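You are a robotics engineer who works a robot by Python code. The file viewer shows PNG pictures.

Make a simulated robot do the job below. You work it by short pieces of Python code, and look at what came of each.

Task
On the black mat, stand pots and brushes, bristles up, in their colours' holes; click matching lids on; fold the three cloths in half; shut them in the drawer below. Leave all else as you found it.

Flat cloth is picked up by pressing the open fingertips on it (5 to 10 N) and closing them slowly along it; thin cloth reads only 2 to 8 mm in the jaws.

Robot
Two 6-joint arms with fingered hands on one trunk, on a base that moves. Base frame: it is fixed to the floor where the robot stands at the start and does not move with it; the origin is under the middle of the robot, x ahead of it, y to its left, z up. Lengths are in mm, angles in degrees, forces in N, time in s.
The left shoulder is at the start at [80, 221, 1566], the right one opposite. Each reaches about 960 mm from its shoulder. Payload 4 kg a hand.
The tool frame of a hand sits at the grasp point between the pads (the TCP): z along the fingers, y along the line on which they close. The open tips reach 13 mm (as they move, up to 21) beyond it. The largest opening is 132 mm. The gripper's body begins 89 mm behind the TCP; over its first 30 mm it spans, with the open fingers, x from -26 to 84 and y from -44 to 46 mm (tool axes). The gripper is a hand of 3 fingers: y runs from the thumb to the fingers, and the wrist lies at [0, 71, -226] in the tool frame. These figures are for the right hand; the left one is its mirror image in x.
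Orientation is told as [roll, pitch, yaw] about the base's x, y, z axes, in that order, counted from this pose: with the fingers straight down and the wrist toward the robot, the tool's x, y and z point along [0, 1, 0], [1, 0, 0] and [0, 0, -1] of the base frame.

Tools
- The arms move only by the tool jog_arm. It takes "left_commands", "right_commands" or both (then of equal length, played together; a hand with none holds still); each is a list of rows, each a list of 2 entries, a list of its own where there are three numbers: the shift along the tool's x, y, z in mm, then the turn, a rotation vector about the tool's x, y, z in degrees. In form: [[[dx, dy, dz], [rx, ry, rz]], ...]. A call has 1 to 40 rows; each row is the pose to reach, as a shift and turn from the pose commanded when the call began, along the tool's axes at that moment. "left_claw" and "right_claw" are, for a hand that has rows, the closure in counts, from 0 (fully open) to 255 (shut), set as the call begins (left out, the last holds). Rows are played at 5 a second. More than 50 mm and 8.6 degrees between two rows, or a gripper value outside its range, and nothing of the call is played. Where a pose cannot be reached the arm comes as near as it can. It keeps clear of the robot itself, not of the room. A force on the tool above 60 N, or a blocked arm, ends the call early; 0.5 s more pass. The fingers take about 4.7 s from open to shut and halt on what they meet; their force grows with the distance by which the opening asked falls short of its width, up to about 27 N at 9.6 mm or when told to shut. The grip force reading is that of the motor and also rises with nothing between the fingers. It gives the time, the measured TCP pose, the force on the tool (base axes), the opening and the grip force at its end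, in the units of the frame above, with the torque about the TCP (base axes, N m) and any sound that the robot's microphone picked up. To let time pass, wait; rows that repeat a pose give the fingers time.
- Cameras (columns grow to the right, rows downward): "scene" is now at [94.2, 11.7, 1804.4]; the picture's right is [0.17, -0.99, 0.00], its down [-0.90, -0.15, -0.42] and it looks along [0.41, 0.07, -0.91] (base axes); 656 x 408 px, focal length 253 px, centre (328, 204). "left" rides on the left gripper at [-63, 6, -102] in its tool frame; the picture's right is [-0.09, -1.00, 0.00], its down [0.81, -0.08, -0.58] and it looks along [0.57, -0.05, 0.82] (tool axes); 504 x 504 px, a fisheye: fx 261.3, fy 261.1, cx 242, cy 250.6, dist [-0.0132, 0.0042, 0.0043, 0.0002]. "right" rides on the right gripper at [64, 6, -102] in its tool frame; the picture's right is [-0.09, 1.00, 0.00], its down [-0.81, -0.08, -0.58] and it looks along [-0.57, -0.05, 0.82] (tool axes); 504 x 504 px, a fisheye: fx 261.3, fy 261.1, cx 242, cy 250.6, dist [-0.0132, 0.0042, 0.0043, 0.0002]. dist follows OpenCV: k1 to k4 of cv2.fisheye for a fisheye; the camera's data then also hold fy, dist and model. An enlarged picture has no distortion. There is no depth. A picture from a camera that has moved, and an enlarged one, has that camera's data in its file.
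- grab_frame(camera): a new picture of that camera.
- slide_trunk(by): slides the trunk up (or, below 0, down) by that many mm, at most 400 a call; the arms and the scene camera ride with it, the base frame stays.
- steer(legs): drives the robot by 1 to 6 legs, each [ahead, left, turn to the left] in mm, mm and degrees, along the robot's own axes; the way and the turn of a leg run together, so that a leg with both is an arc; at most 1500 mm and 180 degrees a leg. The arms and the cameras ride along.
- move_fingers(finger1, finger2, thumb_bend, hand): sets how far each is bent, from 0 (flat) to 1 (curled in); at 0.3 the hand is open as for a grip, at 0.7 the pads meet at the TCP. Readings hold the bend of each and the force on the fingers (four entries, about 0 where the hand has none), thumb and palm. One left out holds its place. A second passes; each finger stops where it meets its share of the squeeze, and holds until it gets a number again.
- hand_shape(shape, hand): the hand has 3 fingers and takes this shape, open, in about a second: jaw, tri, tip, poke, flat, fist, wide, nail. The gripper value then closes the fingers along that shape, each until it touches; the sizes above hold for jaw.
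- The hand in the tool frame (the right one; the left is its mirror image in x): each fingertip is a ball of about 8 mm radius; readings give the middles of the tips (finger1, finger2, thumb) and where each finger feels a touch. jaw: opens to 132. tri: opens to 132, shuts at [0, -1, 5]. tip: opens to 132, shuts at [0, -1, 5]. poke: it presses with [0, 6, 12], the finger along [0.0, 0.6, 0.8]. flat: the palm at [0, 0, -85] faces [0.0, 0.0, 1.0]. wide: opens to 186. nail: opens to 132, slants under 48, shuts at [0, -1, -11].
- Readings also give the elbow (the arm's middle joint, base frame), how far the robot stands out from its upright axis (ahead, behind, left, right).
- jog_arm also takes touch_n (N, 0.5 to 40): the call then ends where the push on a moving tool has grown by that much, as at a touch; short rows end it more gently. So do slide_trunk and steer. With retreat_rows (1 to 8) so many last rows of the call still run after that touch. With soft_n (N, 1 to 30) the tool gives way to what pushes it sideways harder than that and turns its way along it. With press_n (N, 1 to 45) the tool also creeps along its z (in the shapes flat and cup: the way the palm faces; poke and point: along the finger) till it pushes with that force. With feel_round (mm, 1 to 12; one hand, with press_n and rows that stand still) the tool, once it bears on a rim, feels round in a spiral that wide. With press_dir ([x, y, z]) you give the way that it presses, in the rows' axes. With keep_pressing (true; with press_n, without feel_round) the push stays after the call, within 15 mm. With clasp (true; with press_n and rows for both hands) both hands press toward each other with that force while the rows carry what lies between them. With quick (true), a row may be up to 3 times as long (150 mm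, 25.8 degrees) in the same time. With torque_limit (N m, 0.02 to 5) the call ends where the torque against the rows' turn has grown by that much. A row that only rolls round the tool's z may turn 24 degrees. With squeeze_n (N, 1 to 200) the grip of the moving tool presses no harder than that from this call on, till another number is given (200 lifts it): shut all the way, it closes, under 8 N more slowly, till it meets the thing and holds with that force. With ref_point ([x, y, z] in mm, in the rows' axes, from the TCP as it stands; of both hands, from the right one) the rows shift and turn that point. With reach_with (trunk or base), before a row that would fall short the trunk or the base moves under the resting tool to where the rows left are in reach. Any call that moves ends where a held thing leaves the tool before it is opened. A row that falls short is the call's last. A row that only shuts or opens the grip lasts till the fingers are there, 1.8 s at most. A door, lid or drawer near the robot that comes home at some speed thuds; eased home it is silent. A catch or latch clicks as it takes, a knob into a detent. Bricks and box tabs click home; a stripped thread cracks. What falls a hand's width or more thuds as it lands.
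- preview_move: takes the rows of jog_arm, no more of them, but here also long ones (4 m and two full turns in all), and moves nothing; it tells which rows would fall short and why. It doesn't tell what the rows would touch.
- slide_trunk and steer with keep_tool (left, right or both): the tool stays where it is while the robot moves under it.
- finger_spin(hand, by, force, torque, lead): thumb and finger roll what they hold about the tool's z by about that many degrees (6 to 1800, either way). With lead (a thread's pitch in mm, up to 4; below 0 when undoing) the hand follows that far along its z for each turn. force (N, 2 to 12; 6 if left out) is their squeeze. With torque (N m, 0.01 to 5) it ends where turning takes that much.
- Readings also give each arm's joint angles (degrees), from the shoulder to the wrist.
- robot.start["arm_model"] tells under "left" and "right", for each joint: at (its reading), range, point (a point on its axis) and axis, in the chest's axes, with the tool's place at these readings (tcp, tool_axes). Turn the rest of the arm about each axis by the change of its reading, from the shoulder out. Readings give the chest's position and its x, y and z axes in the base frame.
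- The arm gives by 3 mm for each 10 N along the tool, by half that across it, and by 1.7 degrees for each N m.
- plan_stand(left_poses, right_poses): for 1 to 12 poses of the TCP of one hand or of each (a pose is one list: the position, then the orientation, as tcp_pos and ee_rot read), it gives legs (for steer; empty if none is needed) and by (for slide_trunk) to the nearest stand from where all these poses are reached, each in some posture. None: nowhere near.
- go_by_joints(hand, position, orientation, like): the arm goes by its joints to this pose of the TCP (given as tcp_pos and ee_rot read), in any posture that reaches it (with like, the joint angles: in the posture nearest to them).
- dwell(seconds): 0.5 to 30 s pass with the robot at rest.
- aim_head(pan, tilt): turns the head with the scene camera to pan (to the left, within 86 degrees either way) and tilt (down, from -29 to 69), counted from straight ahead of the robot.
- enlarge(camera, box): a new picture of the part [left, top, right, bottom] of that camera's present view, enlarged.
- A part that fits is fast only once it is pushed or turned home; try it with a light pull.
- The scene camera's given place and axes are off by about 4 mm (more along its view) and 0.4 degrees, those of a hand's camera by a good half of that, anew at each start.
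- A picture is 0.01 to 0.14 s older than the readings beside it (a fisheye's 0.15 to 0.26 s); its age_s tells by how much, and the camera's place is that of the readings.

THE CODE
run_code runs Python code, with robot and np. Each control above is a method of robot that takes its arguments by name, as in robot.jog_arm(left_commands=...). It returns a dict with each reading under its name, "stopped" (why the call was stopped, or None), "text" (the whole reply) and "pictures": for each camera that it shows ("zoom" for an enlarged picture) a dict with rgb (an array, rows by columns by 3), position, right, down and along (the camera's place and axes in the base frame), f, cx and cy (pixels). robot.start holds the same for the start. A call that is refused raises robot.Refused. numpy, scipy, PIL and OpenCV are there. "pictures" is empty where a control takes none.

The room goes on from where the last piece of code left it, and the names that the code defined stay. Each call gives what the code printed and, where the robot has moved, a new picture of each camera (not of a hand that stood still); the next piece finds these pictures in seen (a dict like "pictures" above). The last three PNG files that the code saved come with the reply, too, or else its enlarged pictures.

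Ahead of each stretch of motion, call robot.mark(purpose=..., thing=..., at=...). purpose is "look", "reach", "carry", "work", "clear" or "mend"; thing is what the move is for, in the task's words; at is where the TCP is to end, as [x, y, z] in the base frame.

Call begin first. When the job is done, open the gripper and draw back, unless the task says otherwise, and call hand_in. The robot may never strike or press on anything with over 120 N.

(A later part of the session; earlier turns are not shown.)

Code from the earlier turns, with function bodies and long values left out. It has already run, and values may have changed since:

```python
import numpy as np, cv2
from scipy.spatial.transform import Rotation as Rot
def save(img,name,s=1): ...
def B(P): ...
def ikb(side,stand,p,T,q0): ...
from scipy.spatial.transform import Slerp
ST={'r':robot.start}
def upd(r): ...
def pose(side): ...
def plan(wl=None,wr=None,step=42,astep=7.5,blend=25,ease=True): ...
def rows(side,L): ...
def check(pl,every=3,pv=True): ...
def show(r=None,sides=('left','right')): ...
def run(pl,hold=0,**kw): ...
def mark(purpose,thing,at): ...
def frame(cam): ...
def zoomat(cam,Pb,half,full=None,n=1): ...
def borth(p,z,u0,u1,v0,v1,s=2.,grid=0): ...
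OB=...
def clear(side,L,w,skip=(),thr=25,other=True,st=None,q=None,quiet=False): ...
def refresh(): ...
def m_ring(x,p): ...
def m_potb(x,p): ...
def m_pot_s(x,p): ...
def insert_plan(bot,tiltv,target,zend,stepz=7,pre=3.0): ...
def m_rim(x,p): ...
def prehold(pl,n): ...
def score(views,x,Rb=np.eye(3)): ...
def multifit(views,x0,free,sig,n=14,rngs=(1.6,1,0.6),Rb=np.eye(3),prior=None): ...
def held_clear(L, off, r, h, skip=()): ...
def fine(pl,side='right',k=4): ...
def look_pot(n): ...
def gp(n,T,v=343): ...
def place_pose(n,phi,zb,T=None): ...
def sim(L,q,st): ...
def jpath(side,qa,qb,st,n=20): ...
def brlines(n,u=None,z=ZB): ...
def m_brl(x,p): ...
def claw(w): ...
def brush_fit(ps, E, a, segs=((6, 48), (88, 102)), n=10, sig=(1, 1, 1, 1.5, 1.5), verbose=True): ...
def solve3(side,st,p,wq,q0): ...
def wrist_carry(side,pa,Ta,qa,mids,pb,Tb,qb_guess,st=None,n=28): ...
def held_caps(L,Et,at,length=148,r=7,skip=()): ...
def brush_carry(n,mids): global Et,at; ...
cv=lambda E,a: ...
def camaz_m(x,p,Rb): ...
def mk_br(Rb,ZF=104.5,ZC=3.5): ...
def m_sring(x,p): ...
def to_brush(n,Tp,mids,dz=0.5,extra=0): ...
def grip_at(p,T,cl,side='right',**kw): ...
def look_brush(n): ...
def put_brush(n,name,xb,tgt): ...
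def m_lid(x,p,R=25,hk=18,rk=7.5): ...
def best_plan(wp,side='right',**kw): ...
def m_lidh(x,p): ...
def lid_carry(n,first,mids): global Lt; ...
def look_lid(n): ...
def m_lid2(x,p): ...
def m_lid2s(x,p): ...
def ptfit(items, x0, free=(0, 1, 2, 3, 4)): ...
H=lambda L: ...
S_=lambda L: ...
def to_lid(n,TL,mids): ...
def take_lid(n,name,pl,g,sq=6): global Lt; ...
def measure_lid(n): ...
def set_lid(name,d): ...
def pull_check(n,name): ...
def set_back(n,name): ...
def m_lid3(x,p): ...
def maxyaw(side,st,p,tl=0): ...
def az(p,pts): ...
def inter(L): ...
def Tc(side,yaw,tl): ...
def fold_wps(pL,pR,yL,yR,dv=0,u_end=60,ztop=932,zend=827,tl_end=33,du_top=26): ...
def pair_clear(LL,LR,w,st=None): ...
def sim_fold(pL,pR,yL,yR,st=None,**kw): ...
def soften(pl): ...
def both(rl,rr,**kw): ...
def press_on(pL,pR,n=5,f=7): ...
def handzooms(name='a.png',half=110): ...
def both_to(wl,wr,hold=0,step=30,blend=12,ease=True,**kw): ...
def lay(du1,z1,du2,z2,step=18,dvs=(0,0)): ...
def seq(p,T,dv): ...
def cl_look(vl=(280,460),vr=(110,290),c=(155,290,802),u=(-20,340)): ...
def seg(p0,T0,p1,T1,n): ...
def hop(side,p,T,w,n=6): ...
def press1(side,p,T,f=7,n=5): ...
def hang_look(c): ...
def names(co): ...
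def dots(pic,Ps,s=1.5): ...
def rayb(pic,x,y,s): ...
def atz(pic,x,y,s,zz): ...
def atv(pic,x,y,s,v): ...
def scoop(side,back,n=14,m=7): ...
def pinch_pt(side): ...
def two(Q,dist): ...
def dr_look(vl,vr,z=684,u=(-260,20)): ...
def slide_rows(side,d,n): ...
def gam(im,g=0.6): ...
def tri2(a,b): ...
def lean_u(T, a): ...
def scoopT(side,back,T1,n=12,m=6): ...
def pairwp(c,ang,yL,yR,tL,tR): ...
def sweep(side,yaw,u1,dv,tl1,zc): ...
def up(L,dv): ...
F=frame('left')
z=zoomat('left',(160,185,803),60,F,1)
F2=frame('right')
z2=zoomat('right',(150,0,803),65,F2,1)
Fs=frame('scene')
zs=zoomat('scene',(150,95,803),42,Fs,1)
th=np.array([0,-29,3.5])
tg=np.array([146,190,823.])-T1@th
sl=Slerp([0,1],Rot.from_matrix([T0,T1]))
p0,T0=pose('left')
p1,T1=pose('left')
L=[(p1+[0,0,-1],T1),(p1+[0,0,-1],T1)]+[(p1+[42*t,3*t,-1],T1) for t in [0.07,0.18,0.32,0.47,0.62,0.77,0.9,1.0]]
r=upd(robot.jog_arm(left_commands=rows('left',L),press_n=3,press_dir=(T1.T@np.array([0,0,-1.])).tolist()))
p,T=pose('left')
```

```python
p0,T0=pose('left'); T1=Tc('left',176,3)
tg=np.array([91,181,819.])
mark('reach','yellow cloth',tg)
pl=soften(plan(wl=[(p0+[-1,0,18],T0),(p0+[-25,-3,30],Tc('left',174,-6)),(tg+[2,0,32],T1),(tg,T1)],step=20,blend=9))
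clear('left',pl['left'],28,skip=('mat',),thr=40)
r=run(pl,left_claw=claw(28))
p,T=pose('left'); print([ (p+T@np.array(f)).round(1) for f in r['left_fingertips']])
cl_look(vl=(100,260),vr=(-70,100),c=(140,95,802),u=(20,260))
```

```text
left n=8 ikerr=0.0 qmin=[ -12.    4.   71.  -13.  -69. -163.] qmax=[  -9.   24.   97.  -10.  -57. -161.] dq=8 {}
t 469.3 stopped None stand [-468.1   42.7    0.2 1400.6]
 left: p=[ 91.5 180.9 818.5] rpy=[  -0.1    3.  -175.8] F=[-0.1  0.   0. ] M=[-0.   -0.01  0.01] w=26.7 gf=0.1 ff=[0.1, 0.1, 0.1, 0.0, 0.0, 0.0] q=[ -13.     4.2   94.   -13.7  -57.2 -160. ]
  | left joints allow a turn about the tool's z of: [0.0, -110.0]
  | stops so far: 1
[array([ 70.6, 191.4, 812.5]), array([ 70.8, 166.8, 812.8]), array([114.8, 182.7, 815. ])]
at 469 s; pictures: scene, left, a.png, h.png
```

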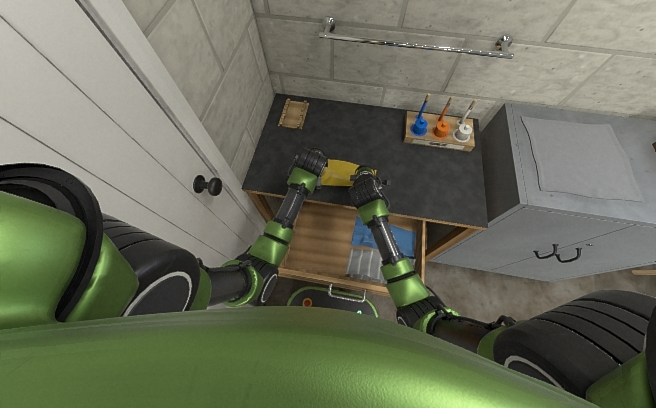

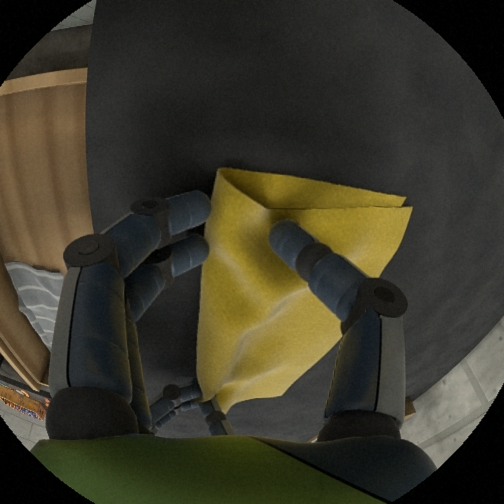

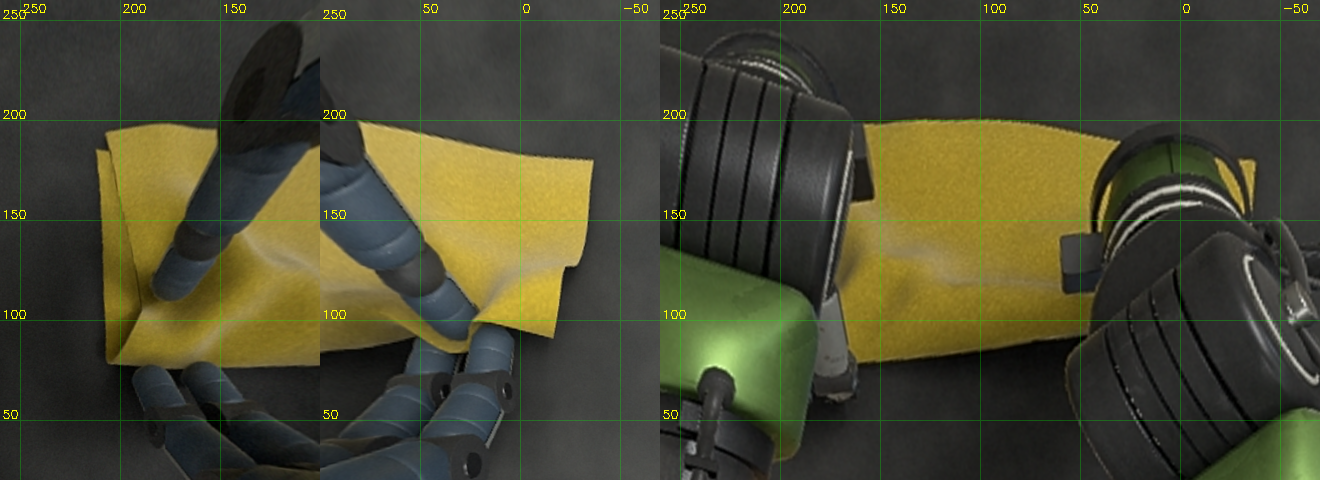

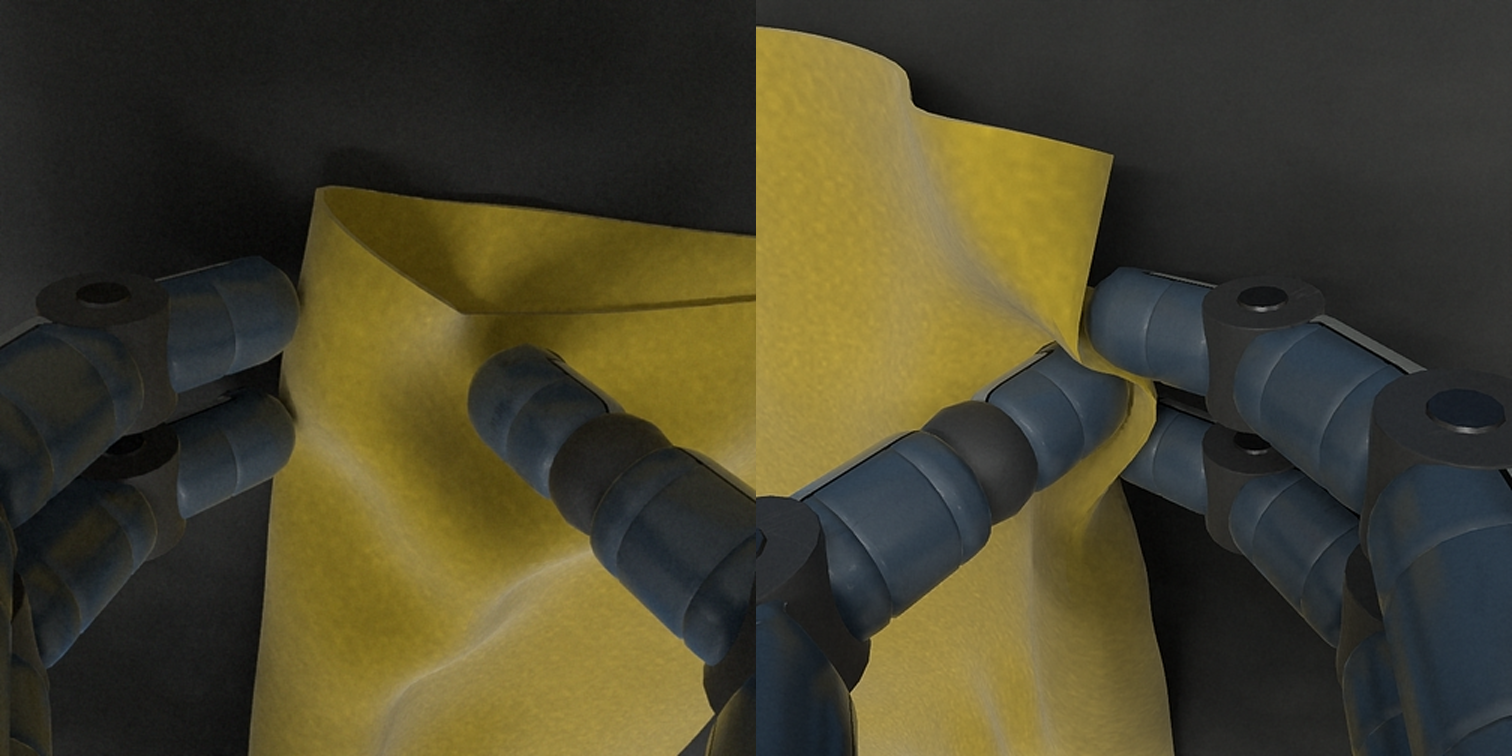

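```python
p0,T0=pose('left'); T1=Tc('left',176,9)
mark('reach','yellow cloth',[92,178,817])
L=[(p0+[-0.5,-2,-0.5],Tc('left',176,7)),(p0+[-1,-3,-1.2],T1)]
r=upd(robot.jog_arm(left_commands=rows('left',L))); show(r,('left',))
r=upd(robot.jog_arm(left_commands=scoop('left',-3,n=10,m=5),left_claw=255,press_n=3)); show(r)
p,T=pose('left'); print([ (p+T@np.array(f)).round(1) for f in r['left_fingertips']])
cl_look(vl=(100,260),vr=(-70,100),c=(140,95,802),u=(20,260))
```

```text
t 470.1 stopped None stand [-468.3   42.6    0.2 1400.7]
 left: p=[ 90.4 178.5 817.4] rpy=[   0.7    9.1 -176.2] F=[-0.   0.9  0.6] M=[-0.1   0.07 -0.02] w=26.7 gf=0.0 ff=[0.8, 0.1, 0.0, 0.1, 0.0, 0.0] q=[ -13.8    0.6   96.4  -16.3  -50.2 -157.5]
  | left_touch: [[-16.3, 21.4, 14.4], -, -]
  | left joints allow a turn about the tool's z of: [10.0, -120.0]
  | stops so far: 1
t 473.9 stopped None stand [-468.8   42.7    0.2 1400.6]
 left: p=[ 93.  178.3 816.2] rpy=[   0.7    9.1 -176.2] F=[-1.8 -0.5  2.6] M=[-0.09  0.04 -0.02] w=0.0 gf=27.1 ff=[0.0, 0.0, 0.0, 0.0, 0.0, 0.0] q=[ -13.7    1.    95.6  -16.2  -49.9 -157.5]
 right: p=[ 79.6  12.7 828.4] rpy=[   1.2   16.3 -175.8] F=[0.4 0.9 0.4] M=[0.02 0.07 0.02] w=0.7 gf=26.7 ff=[0.0, 0.0, 0.0, 0.1, 0.0, 0.1] q=[ -28.6    0.4   96.   -29.8  -46.8 -145. ]
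  | left joints allow a turn about the tool's z of: [10.0, -120.0]
  | stops so far: 1
[array([ 86.8, 189.8, 810. ]), array([ 88.1, 165.7, 808.9]), array([ 99. , 178.4, 812.1])]
at 474 s; pictures: scene, left, a.png, h.png
```

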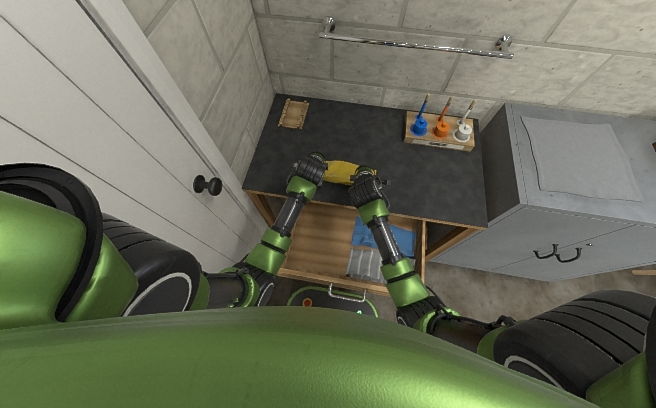

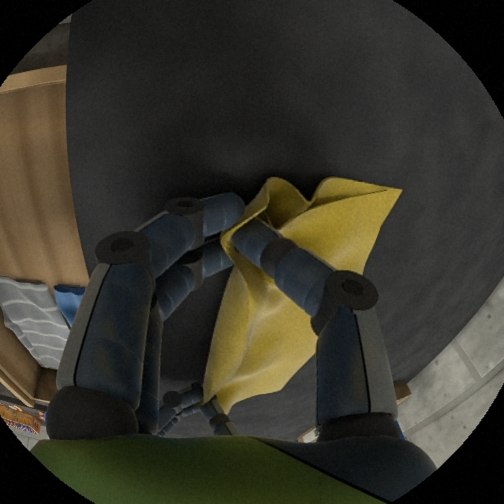

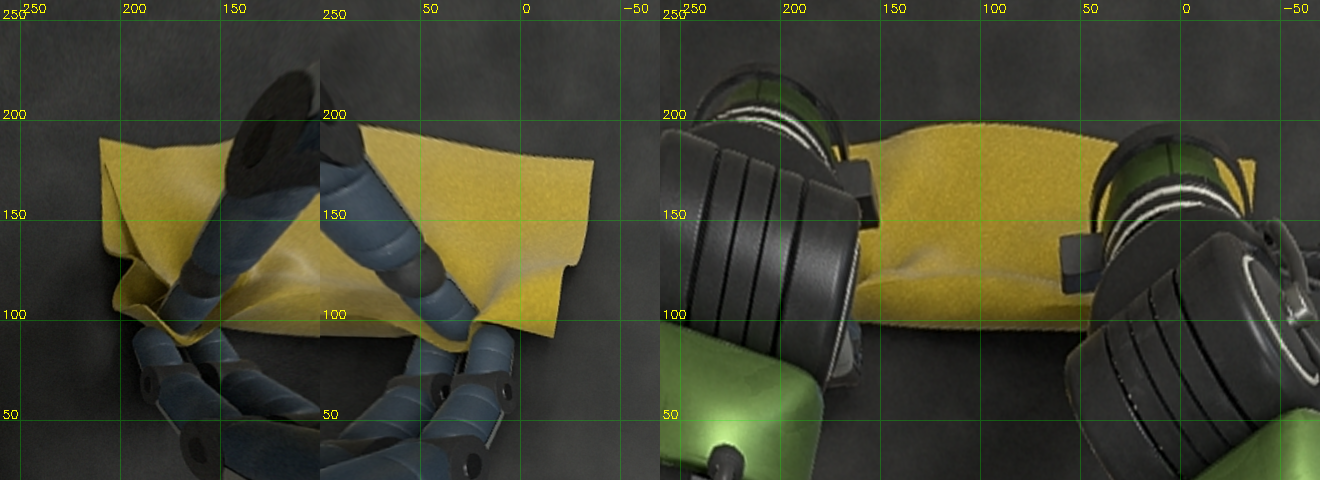

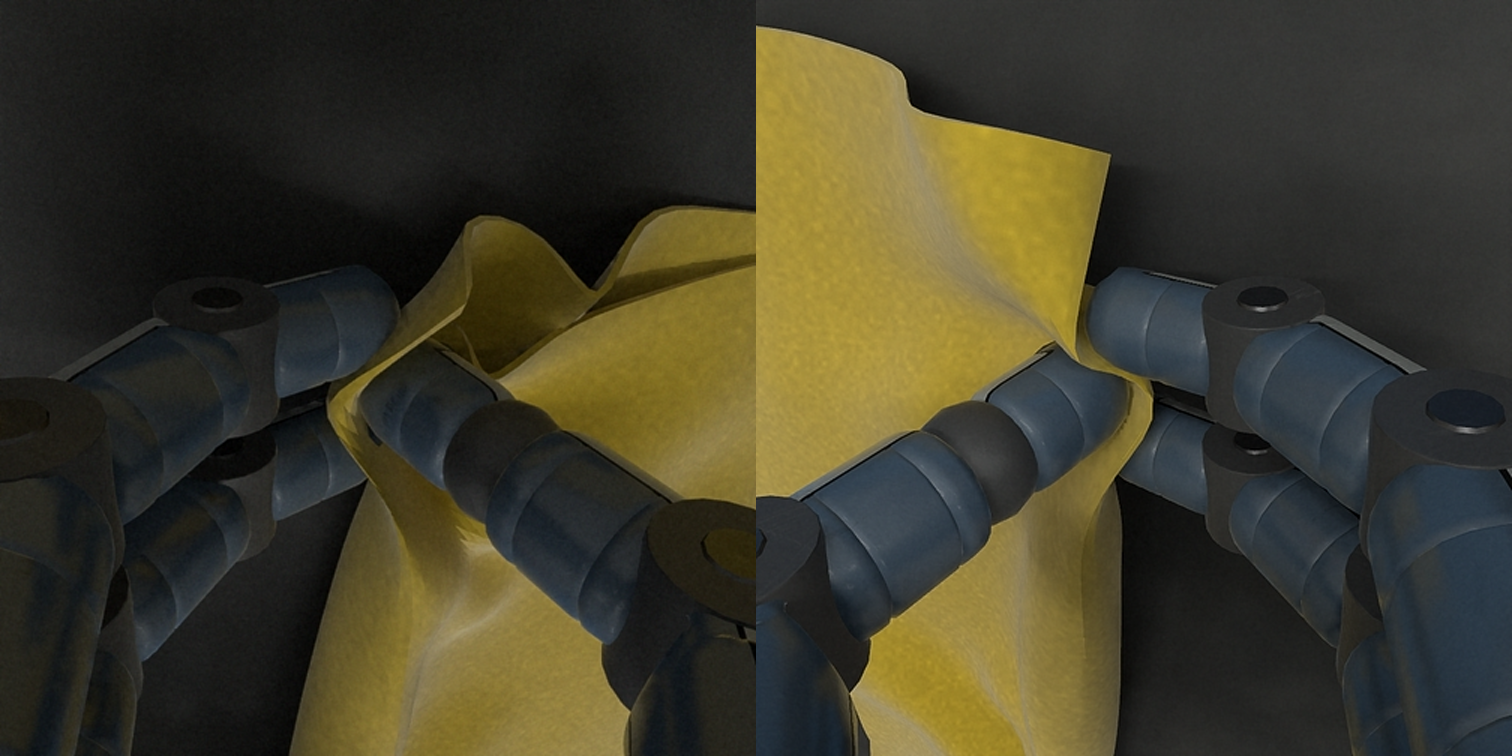

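```python
(pl_,yl),(pr_,yr)=pinch_pt('left'),pinch_pt('right'); print(pl_,yl,pr_,yr,np.linalg.norm(pl_-pr_))
D=166; vc=126
Wp=[pairwp((66,102,825),0,176,184,13,16),pairwp((18,120,826),0,176,182,15,16),pairwp((-22,vc,821),0,176,181,17,17),pairwp((-48,vc,788),0,176,180,19,19),pairwp((-60,vc,750),0,176,180,20,20),pairwp((-69,vc,720),0,176,180,20,20),pairwp((-86,vc,707),0,176,180,19,19),pairwp((-128,vc,705),0,176,180,15,15)]
wl=[w[0] for w in Wp]; wr=[w[1] for w in Wp]
pl=soften(plan(wl=wl,wr=wr,step=20,blend=14))
k=[i for i,a in enumerate(pl['left']) if a[0][0]<-10][0]
clear('left',pl['left'][k:],0,thr=60,other=False); clear('right',pl['right'][k:],0,thr=60,other=False); check(pl,4); pair_clear(pl['left'],pl['right'],0)
clear('left',pl['left'][k+3:],0,thr=60,other=False)
```

```text
[ 93.  178.3 812.2] 0.625 [ 84.7  13.  825.7] -4.15 166.0174367685427
 left n=12 ikerr=0.0 qmin=[ -23.  -31.   98.  -54.  -39. -151.] qmax=[ -14.  -21.  114.  -23.  -24. -115.] dq=6 {'dfloor': (8.6, 'tip', 11), 'mat': (14.6, 'tip', 0), 'dwL': (19.4, 'fing', 6), 'dwF': (34.1, 'fing', 11), 'dfront': (46.1, 'fing', 11)}
 right n=12 ikerr=0.0 qmin=[ -59.  -16.   88.  -62.  -57. -123.] qmax=[-44. -10. 104. -45. -51. -95.] dq=5 {'dfloor': (7.6, 'tip', 11), 'mat': (17.9, 'tip', 0), 'dwF': (30.2, 'fing', 11), 'dfront': (42.2, 'fing', 11)}
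left 18 rows
  0 p=[ 83.8 180.6 820.5] e= 0.0 dq=   2 q=[ -13.5   -1.    97.9  -16.8  -49.  -157.1] el=[-361.2  255.6 1025.5] wr=[ -26.4  176.1 1029.6]
  4 p=[ 13.7 203.2 829.3] e= 0.0 dq=   3 q=[ -13.3  -14.7  110.9  -19.2  -43.9 -155.1] el=[-448.8  276.1 1028.6] wr=[-113.6  198.3 1028.4]
  8 p=[-46.5 209.  793.3] e= 0.0 dq=   5 q=[ -16.1  -25.1  111.1  -30.9  -32.6 -141.6] el=[-511.7  297.1 1045.1] wr=[-186.1  204.1  984. ]
 12 p=[-73.1 209.  723.3] e= 0.0 dq=   6 q=[ -18.7  -26.    99.1  -51.6  -23.7 -118. ] el=[-515.8  304.3 1047.3] wr=[-215.8  204.1  911.7]
 16 p=[-125.9  209.   709.1] e= 0.0 dq=   1 q=[ -23.1  -30.6  101.   -50.5  -27.7 -116. ] el=[-537.8  324.5 1058.7] wr=[-252.5  204.1  908.8]
 17 p=[-128.4  209.   709. ] e= 0.0 dq=   1 q=[ -23.5  -30.9  101.1  -51.   -27.9 -115.2] el=[-539.1  326.2 1059.6] wr=[-255.   204.1  908.7]
right 18 rows
  0 p=[ 70.1  15.8 828. ] e= 0.0 dq=   1 q=[ -29.7   -0.2   96.3  -30.5  -47.4 -143.9] el=[-358.8 -160.6 1025.6] wr=[ -60.5   10.8 1025.1]
  4 p=[  1.4  38.6 827.2] e= 0.0 dq=   3 q=[ -39.3   -6.7  102.9  -39.5  -54.  -131.1] el=[-395.1 -182.6 1023.8] wr=[-129.7   36.4 1024. ]
  8 p=[-53.3  43.  787.3] e= 0.0 dq=   5 q=[ -48.2  -12.5  100.6  -52.2  -54.2 -112.8] el=[-419.8 -211.9 1026.3] wr=[-193.7   42.9  977.6]
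 12 p=[-79.  43. 720.] e= 0.0 dq=   3 q=[-52.5 -12.6  88.8 -61.9 -51.1 -96.8] el=[-417.4 -214.3 1026.4] wr=[-221.6   43.   908.6]
 16 p=[-130.6   43.   707.9] e= 0.0 dq=   1 q=[-58.9 -15.4  91.  -57.2 -56.6 -95.7] el=[-423.  -233.1 1029. ] wr=[-257.3   43.   907.5]
 17 p=[-133.    43.   707.8] e= 0.0 dq=   0 q=[-59.3 -15.6  91.1 -57.3 -56.9 -95.3] el=[-423.1 -234.3 1029.2] wr=[-259.7   43.   907.4]
every row is in reach
left fingertips at the last pose, as now bent (base frame): [[362.0, 388.0, 701.0], [368.0, 365.0, 700.0], [375.0, 379.0, 705.0]]
right fingertips at the last pose, as now bent (base frame): [[402.0, 203.0, 704.0], [398.0, 226.0, 703.0], [410.0, 217.0, 709.0]]
 pair (np.float64(33.2), 'wrist', 'wrist', 17)
 left n=9 ikerr=0.0 qmin=[ -23.  -31.   98.  -54.  -30. -136.] qmax=[ -17.  -26.  108.  -36.  -24. -115.] dq=6 {'dfloor': (8.6, 'tip', 8), 'dwL': (19.4, 'fing', 3), 'mat': (23.9, 'fing', 1), 'dwF': (34.1, 'fing', 8), 'dfront': (46.1, 'fing', 8)}
at 474 s; pictures: scene
```

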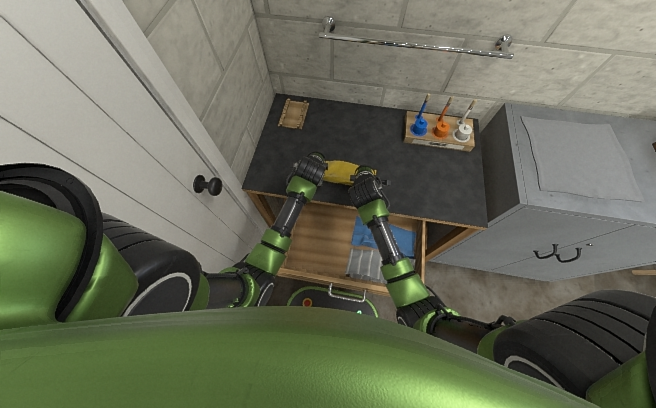

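```python
mark('carry','yellow cloth',wl[-1][0])
r=run(pl)
dr_look((110,270),(-50,110),z=688,u=(-200,60))
```

```text
t 478.8 stopped None stand [-470.1   42.8    0.2 1400.6]
 left: p=[-127.8  208.5  708. ] rpy=[   1.1   14.9 -175.5] F=[ 0.6 -0.5 -0.5] M=[-0.13  0.04 -0.05] w=0.0 gf=26.6 ff=[0.1, 0.1, 0.0, 0.0, 0.0, 0.0] q=[ -24.2  -30.7  101.1  -51.7  -28.6 -114.2]
 right: p=[-133.1   41.8  708.1] rpy=[   0.1   14.8 -179.6] F=[0.4 1.2 0.2] M=[0.04 0.06 0.03] w=0.7 gf=27.4 ff=[0.1, 0.1, 0.0, 0.0, 0.0, 0.1] q=[-59.  -16.   91.7 -57.1 -56.7 -95.9]
  | left joints allow a turn about the tool's z of: [0.0, -320.0]
  | right joints allow a turn about the tool's z of: [300.0, -40.0]
  | stops so far: 1
at 479 s; pictures: scene, right, left, a.png, h.png
```

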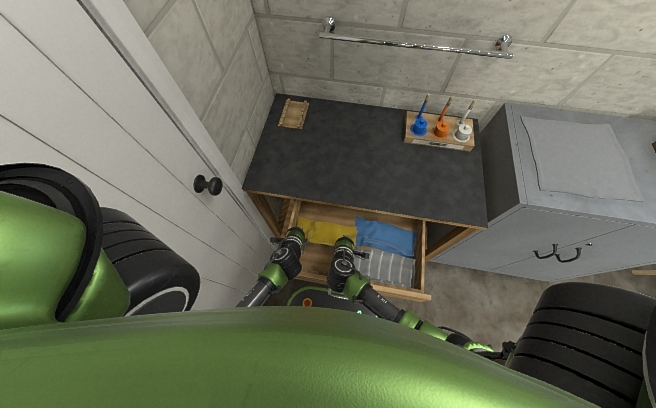

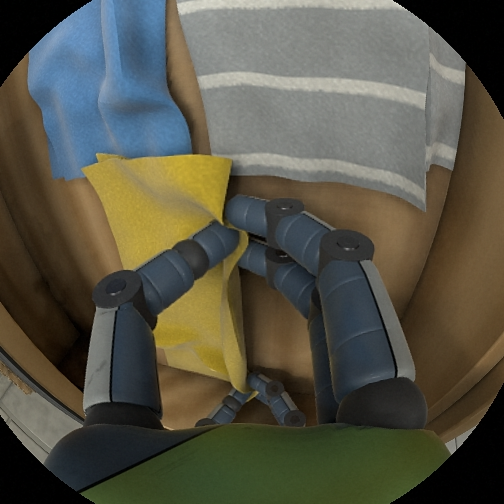

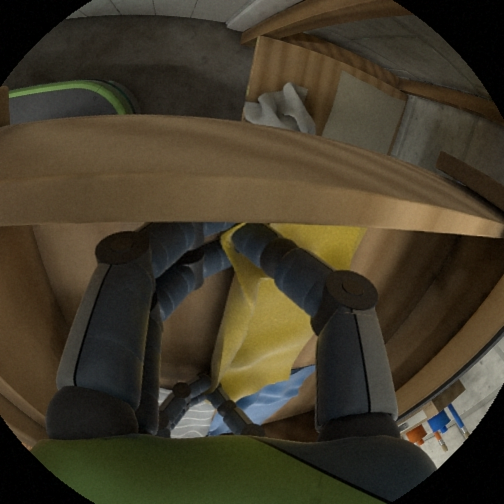

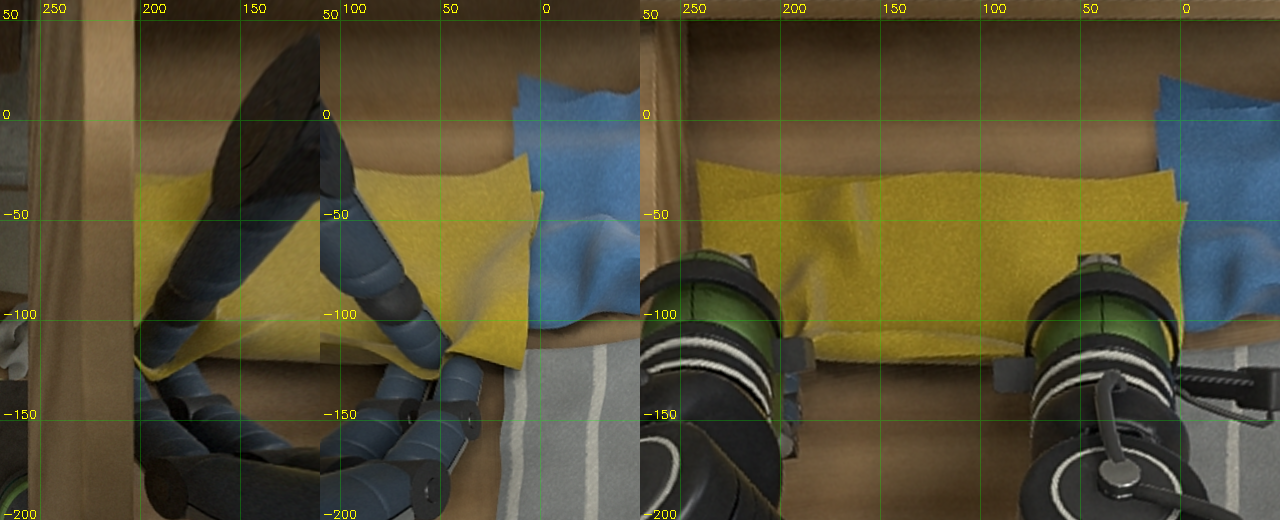

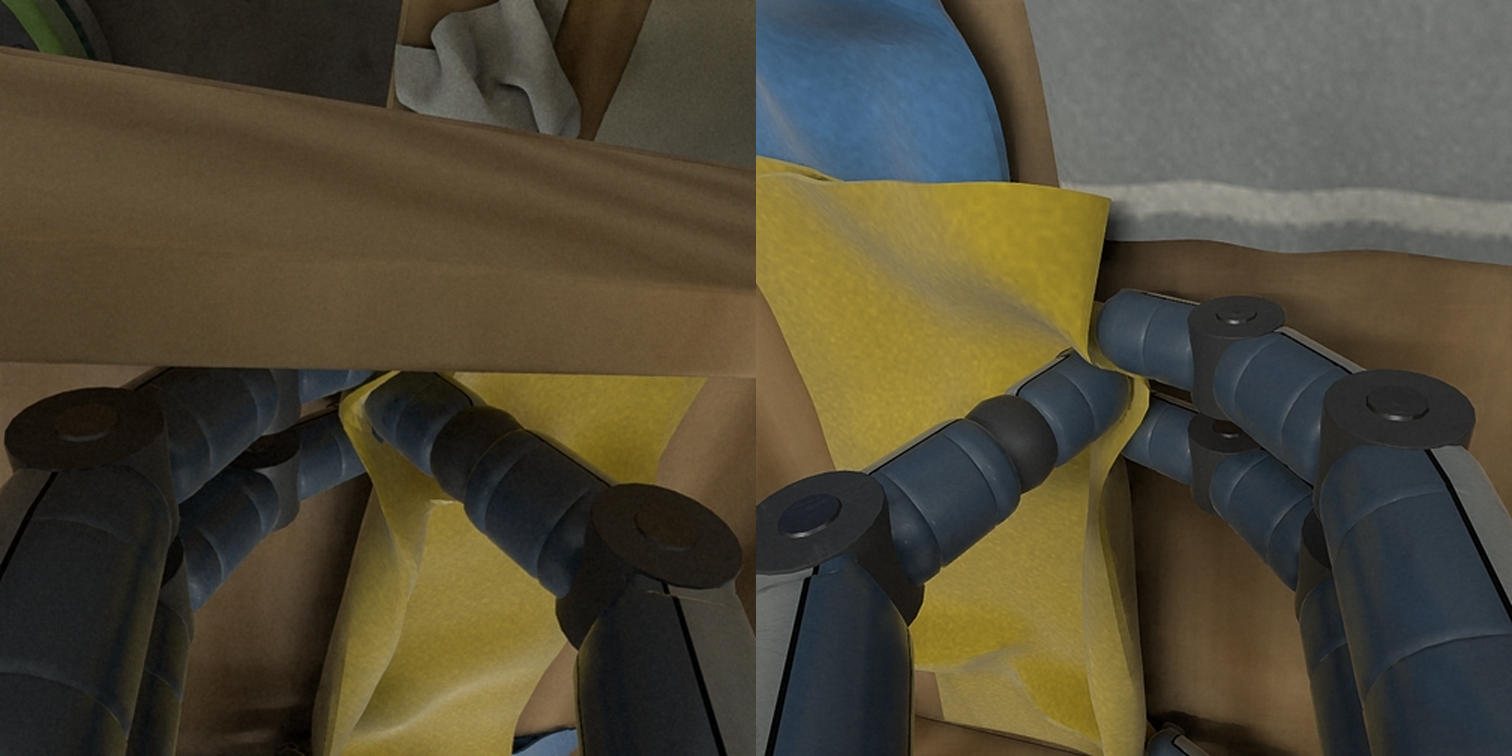

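```python
def sweep(side,yaw,du,dv,tl0,tl1,zc,yo=22):
    p0,T0=pose(side); th0=p0+T0@np.array(ST['r'][side+'_fingertips'][2]); y0=-ST['r'][side+'_fingertips'][2][1]
    L=[]
    ss=[0.0,0.06,0.2,0.42,0.66,0.87,1.0]; tt=[0.15,0.35,0.55,0.75,0.9,1,1]
    for i,(s,t) in enumerate(zip(ss,tt)):
        T=Tc(side,yaw,tl0+(tl1-tl0)*t); y=y0+(yo-y0)*min(1,(i+1)/5)
        th_=np.array([th0[0]+du*s,th0[1]+dv*s,th0[2]+(zc-th0[2])*min(1,2*s)])
        L.append((th_-T@np.array([0,-y,4]),T))
    return L
LL=sweep('left',176,-18,-1,15,-2,708); LR=sweep('right',180,-22,2,15,-4,709)
def up(L,dv):
    p,T=L[-1]; return L+[(p+np.array(d,float)*[1,dv,1],T) for d in ((0,0,8),(4,0,26),(10,0.2,55),(17,0.5,88),(24,0.85,116),(27,1,126))]
LL=up(LL,-10); LR=up(LR,-30)
clear('left',LL,26,thr=40,other=False); clear('right',LR,26,thr=40,other=False); pair_clear(LL,LR,26)
mark('clear','yellow cloth',LL[-1][0])
r=both(rows('left',LL),rows('right',LR),left_claw=claw(26),right_claw=claw(26))
dr_look((110,270),(-50,110),z=688,u=(-240,60))
```

```text
left n=13 ikerr=0.0 qmin=[ -23.  -30.  101.  -44.  -65. -154.] qmax=[ -20.  -27.  126.  -16.  -29. -122.] dq=8 {'dfloor': (3.7, 'tip', 0), 'dwF': (14.0, 'fing', 6), 'dwL': (20.7, 'fing', 0), 'dfront': (23.7, 'fing', 7)}
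 right n=13 ikerr=0.0 qmin=[ -58.  -16.   92.  -53.  -77. -136.] qmax=[ -44.  -14.  119.  -25.  -57. -100.] dq=6 {'dfloor': (6.6, 'tip', 0), 'dwF': (13.3, 'fing', 6), 'dfront': (20.9, 'fing', 6)}
 pair (np.float64(28.9), 'wrist', 'wrist', 8)
t 481.9 stopped None stand [-469.8   42.7    0.2 1400.6]
 left: p=[-133.9  196.3  838.6] rpy=[  -0.1   -2.  -176.2] F=[ 0.4  0.2 -0.8] M=[-0.06  0.05 -0.01] w=27.7 gf=0.0 ff=[0.1, 0.0, 0.1, 0.0, 0.0, 0.0] q=[ -20.7  -26.9  126.2  -16.3  -64.7 -153.5]
 right: p=[-139.6   14.7  840.4] rpy=[  0.   -3.9 179.8] F=[-0.2 -0.3  0. ] M=[ 0.04 -0.02  0.01] w=25.7 gf=0.0 ff=[0.0, 0.1, 0.1, 0.0, 0.0, 0.1] q=[ -44.5  -16.2  119.3  -25.4  -77.1 -135. ]
  | left joints allow a turn about the tool's z of: [10.0, -80.0]
  | right joints allow a turn about the tool's z of: [60.0, -30.0]
  | stops so far: 1
at 482 s; pictures: scene, right, left, a.png, h.png
```

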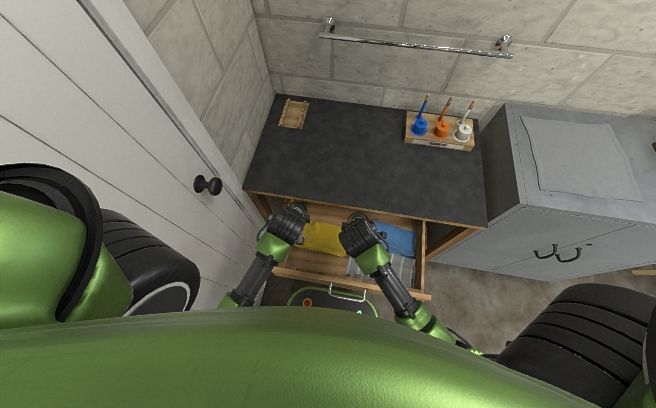

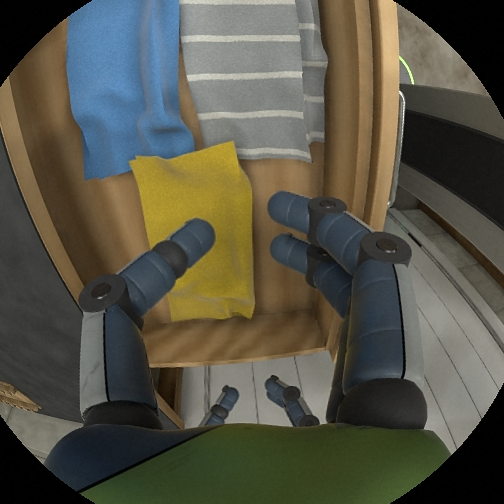

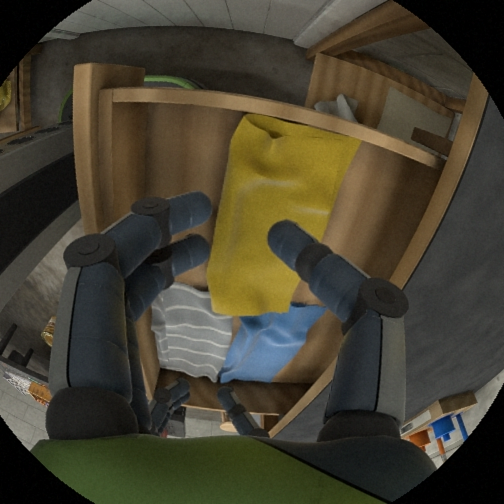

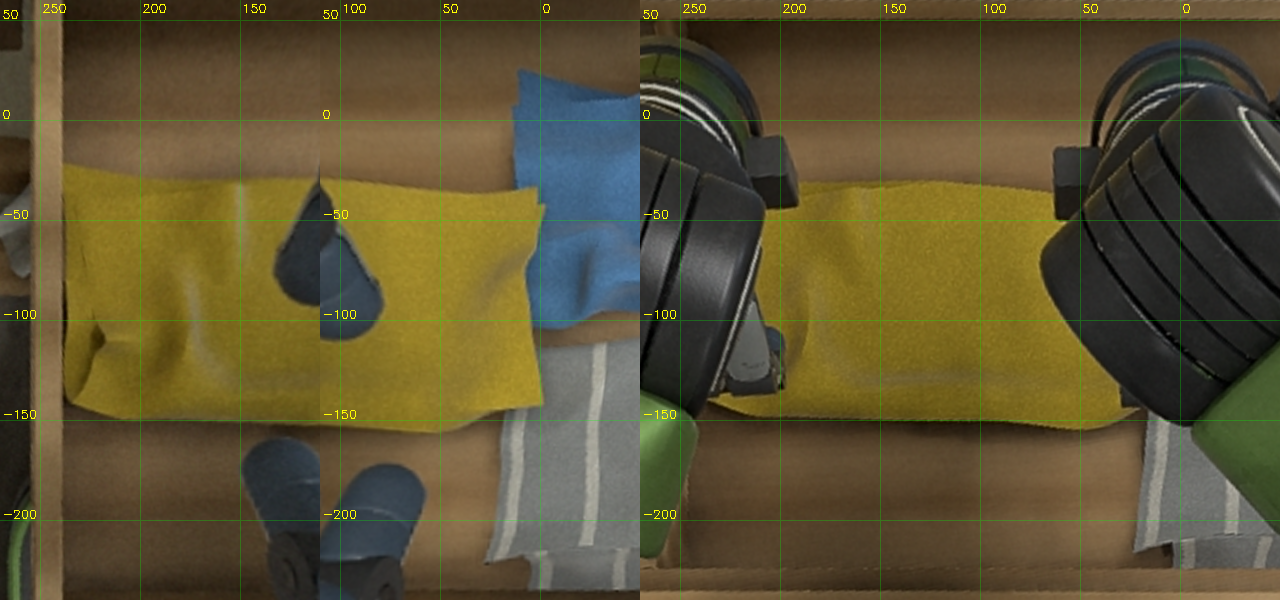

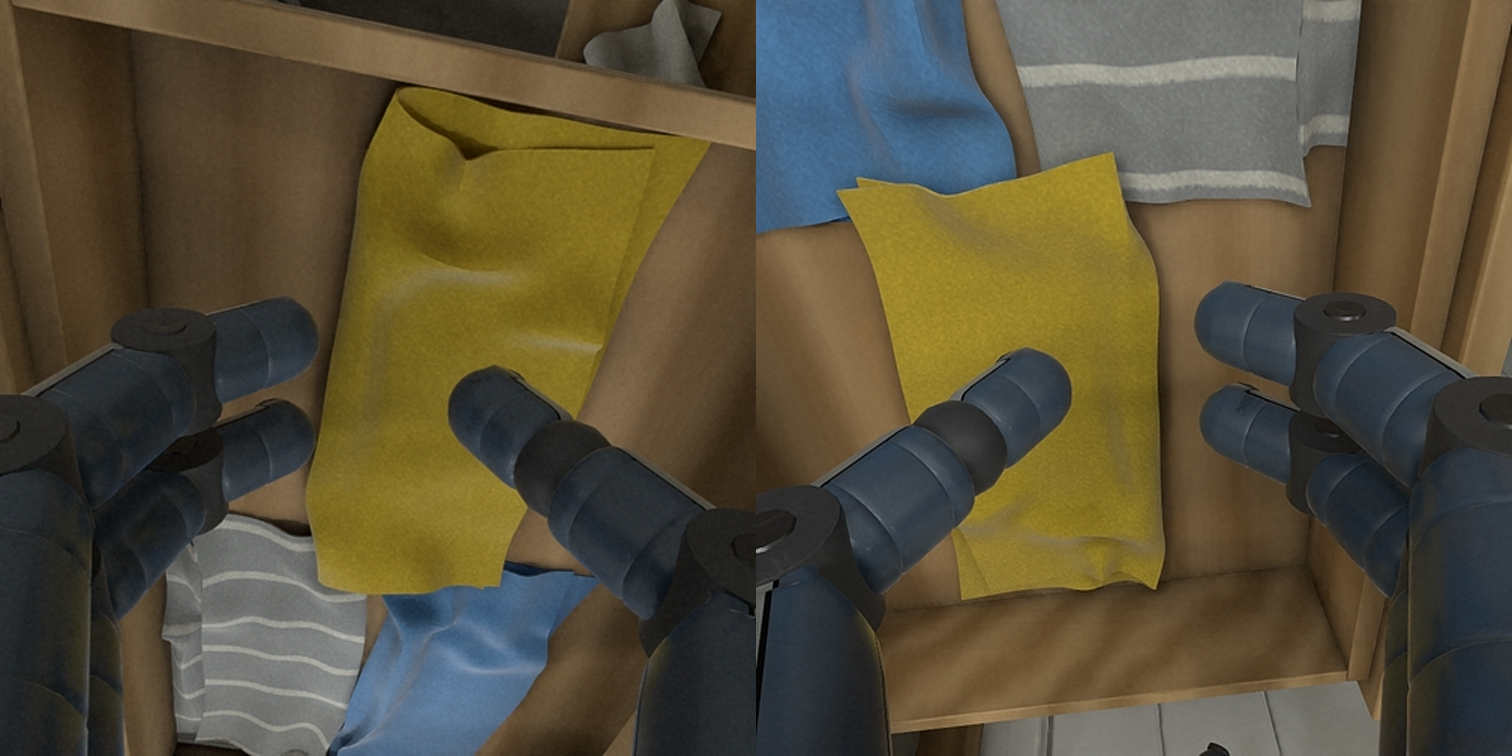

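```python
print('start in bench frame',B(np.array([0,0,0.])))
print({k:OB[k] for k in ('handle','dfront')})
th=np.array([0,-9,4.])
for st in ((-600,45,0.2,1400.6),(-640,45,0.2,1400.6),(-680,45,0.2,1400.6)):
  for tl_ in (30,40):
    T1=Tc('right',180,tl_)
    L=[(np.array([u_,-10,z_])-T1@th,T1) for u_,z_ in ((-335,800),(-335,707),(-250,707),(-150,707),(-40,707))]
    print(st[0],tl_,end=''); clear('right',L,0,thr=30,other=False,st=st,skip=('handle','dfront','dwF','dfloor'))
    q=np.array([-30,0,0,90,-30,-50,-120.])
    for p,T in L:
        q,e,el,wr_=ikb('right',st,p,T,q); print('     ',p.round(0),round(e,1),np.round(q,0),np.round(el,0),np.round(wr_,0))
```

```text
start in bench frame [-569.7  -81.5    0. ]
{'handle': ('cap', (-302, -53, 719), (-302, 68, 719), 6), 'dfront': ('box', (-264, -263, 668), (-247, 275, 775))}
-600 30 right n=5 ikerr=0.0 qmin=[-89. -31.  69. -87. -85. -82.] qmax=[-29.  -0. 110. -70. -27. -66.] dq=27 {'mat': (21.4, 'fing', 4)}
      [-345.  -10.  799.] 0.0 [-89. -31.   0. 110. -70. -85. -80.] [-524. -339. 1060.] [-519.  -10.  959.]
      [-345.  -10.  706.] 0.0 [-89. -25.   0.  90. -72. -81. -66.] [-524. -303. 1046.] [-519.  -10.  866.]
      [-260.  -10.  706.] 0.0 [-62. -23.   0.  88. -81. -57. -74.] [-572. -273. 1040.] [-434.  -10.  866.]
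      [-160.  -10.  706.] 0.0 [-41. -14.   0.  82. -85. -39. -80.] [-561. -212. 1027.] [-334.  -10.  866.]
      [-50. -10. 706.] 0.0 [-29.  -0.   0.  69. -87. -27. -82.] [-490. -159. 1026.] [-224.  -10.  866.]
-600 40 right n=5 ikerr=0.0 qmin=[ -97.  -29.   62. -115.  -94.  -73.] qmax=[-31.  -0. 103. -77. -34. -54.] dq=28 {}
      [-344.  -10.  797.] 0.0 [-97. -29.   0. 103. -78. -94. -73.] [-502. -326. 1055.] [-544.  -10.  925.]
      [-344.  -10.  704.] 0.0 [-97. -22.   0.  81. -77. -91. -58.] [-507. -282. 1039.] [-544.  -10.  832.]
      [-259.  -10.  704.] 0.0 [-69. -21.   0.  81. -91. -67. -61.] [-556. -269. 1037.] [-459.  -10.  832.]
      [-159.  -10.  704.] 0.0 [ -45.  -13.    0.   75. -104.  -46.  -60.] [-557. -212. 1027.] [-359.  -10.  832.]
      [-49. -10. 704.] 0.0 [ -31.   -0.    0.   62. -115.  -34.  -54.] [-491. -158. 1026.] [-249.  -10.  832.]
-640 30 right n=5 ikerr=0.0 qmin=[-75. -30.  62. -91. -73. -85.] qmax=[-26.   6. 110. -72. -25. -70.] dq=23 {'mat': (21.4, 'fing', 4)}
      [-345.  -10.  799.] 0.0 [-75. -30.   0. 110. -72. -73. -85.] [-601. -329. 1058.] [-519.  -10.  959.]
      [-345.  -10.  706.] 0.0 [-75. -25.   0.  90. -77. -69. -70.] [-592. -295. 1044.] [-519.  -10.  866.]
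      [-260.  -10.  706.] 0.0 [-52. -20.   0.  87. -83. -49. -76.] [-617. -248. 1035.] [-434.  -10.  866.]
      [-160.  -10.  706.] 0.0 [-36.  -9.   0.  78. -85. -34. -82.] [-580. -190. 1024.] [-334.  -10.  866.]
      [-50. -10. 706.] 0.0 [-26.   6.   0.  62. -91. -25. -80.] [-495. -143. 1031.] [-224.  -10.  866.]
-640 40 right n=5 ikerr=0.0 qmin=[ -84.  -29.   55. -120.  -81.  -75.] qmax=[-28.   6. 103. -82. -32. -50.] dq=26 {}
      [-344.  -10.  797.] 0.0 [-84. -29.   0. 103. -82. -81. -75.] [-578. -327. 1055.] [-544.  -10.  925.]
      [-344.  -10.  704.] 0.0 [-84. -22.   0.  81. -84. -80. -60.] [-573. -283. 1039.] [-544.  -10.  832.]
      [-259.  -10.  704.] 0.0 [-58. -19.   0.  79. -97. -58. -61.] [-605. -247. 1033.] [-459.  -10.  832.]
      [-159.  -10.  704.] 0.0 [ -39.   -9.    0.   71. -108.  -41.  -59.] [-579. -191. 1024.] [-359.  -10.  832.]
      [-49. -10. 704.] 0.0 [ -28.    6.    0.   55. -120.  -32.  -50.] [-496. -142. 1031.] [-249.  -10.  832.]
-680 30 right n=5 ikerr=0.0 qmin=[-63. -28.  53. -97. -62. -90.] qmax=[-24.  12. 109. -72. -22. -73.] dq=20 {'mat': (21.4, 'fing', 4)}
      [-345.  -10.  799.] 0.0 [-63. -28.   0. 109. -72. -62. -90.] [-666. -306. 1053.] [-519.  -10.  959.]
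      [-345.  -10.  706.] 0.0 [-63. -23.   0.  89. -80. -59. -73.] [-651. -276. 1040.] [-519.  -10.  866.]
      [-260.  -10.  706.] 0.0 [-45. -16.   0.  84. -84. -42. -79.] [-649. -223. 1030.] [-434.  -10.  866.]
      [-160.  -10.  706.] 0.0 [-32.  -4.   0.  73. -86. -30. -82.] [-594. -171. 1024.] [-334.  -10.  866.]
      [-50. -10. 706.] 0.0 [-24.  12.   0.  53. -97. -22. -74.] [-494. -129. 1043.] [-224.  -10.  866.]
-680 40 right n=5 ikerr=0.0 qmin=[ -71.  -28.   46. -127.  -69.  -77.] qmax=[-25.  13. 103. -85. -32. -43.] dq=22 {}
      [-344.  -10.  797.] 0.0 [-71. -28.   0. 103. -85. -69. -77.] [-649. -312. 1052.] [-544.  -10.  925.]
      [-344.  -10.  704.] 0.0 [-71. -21.   0.  81. -91. -68. -61.] [-634. -271. 1037.] [-544.  -10.  832.]
      [-259.  -10.  704.] 0.0 [ -49.  -15.    0.   77. -102.  -50.  -61.] [-642. -224. 1029.] [-459.  -10.  832.]
      [-159.  -10.  704.] 0.0 [ -34.   -4.    0.   67. -112.  -37.  -57.] [-594. -171. 1024.] [-359.  -10.  832.]
      [-49. -10. 704.] 0.0 [ -25.   13.    0.   46. -127.  -32.  -43.] [-494. -126. 1043.] [-249.  -10.  832.]
at 482 s; pictures: none, as the robot has not moved
```

```python
FL=frame('left'); FR=frame('right')
save(np.hstack([gam(borth(FL,0,-1600,0,-800,600,0.5,200),0.6),gam(borth(FR,0,-1600,0,-800,600,0.5,200),0.6)]),'a.png')
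save(np.hstack([gam(FL['rgb'],0.7),gam(FR['rgb'],0.7)]),'b.png',1.5)
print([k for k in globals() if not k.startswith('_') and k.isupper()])
```

```text
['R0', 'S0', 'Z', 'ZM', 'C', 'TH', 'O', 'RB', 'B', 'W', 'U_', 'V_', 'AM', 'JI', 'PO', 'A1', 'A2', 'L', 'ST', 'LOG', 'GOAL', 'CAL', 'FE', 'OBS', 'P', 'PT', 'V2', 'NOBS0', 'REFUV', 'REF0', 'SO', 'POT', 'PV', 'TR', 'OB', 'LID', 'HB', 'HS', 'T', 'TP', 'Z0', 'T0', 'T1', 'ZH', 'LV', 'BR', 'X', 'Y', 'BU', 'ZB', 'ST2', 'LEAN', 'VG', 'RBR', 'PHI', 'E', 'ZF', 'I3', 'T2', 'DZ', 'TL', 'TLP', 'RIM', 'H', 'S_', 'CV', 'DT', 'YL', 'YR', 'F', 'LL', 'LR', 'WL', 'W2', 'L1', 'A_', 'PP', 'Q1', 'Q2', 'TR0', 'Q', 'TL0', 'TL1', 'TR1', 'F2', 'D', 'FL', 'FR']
at 482 s; pictures: a.png, b.png
```

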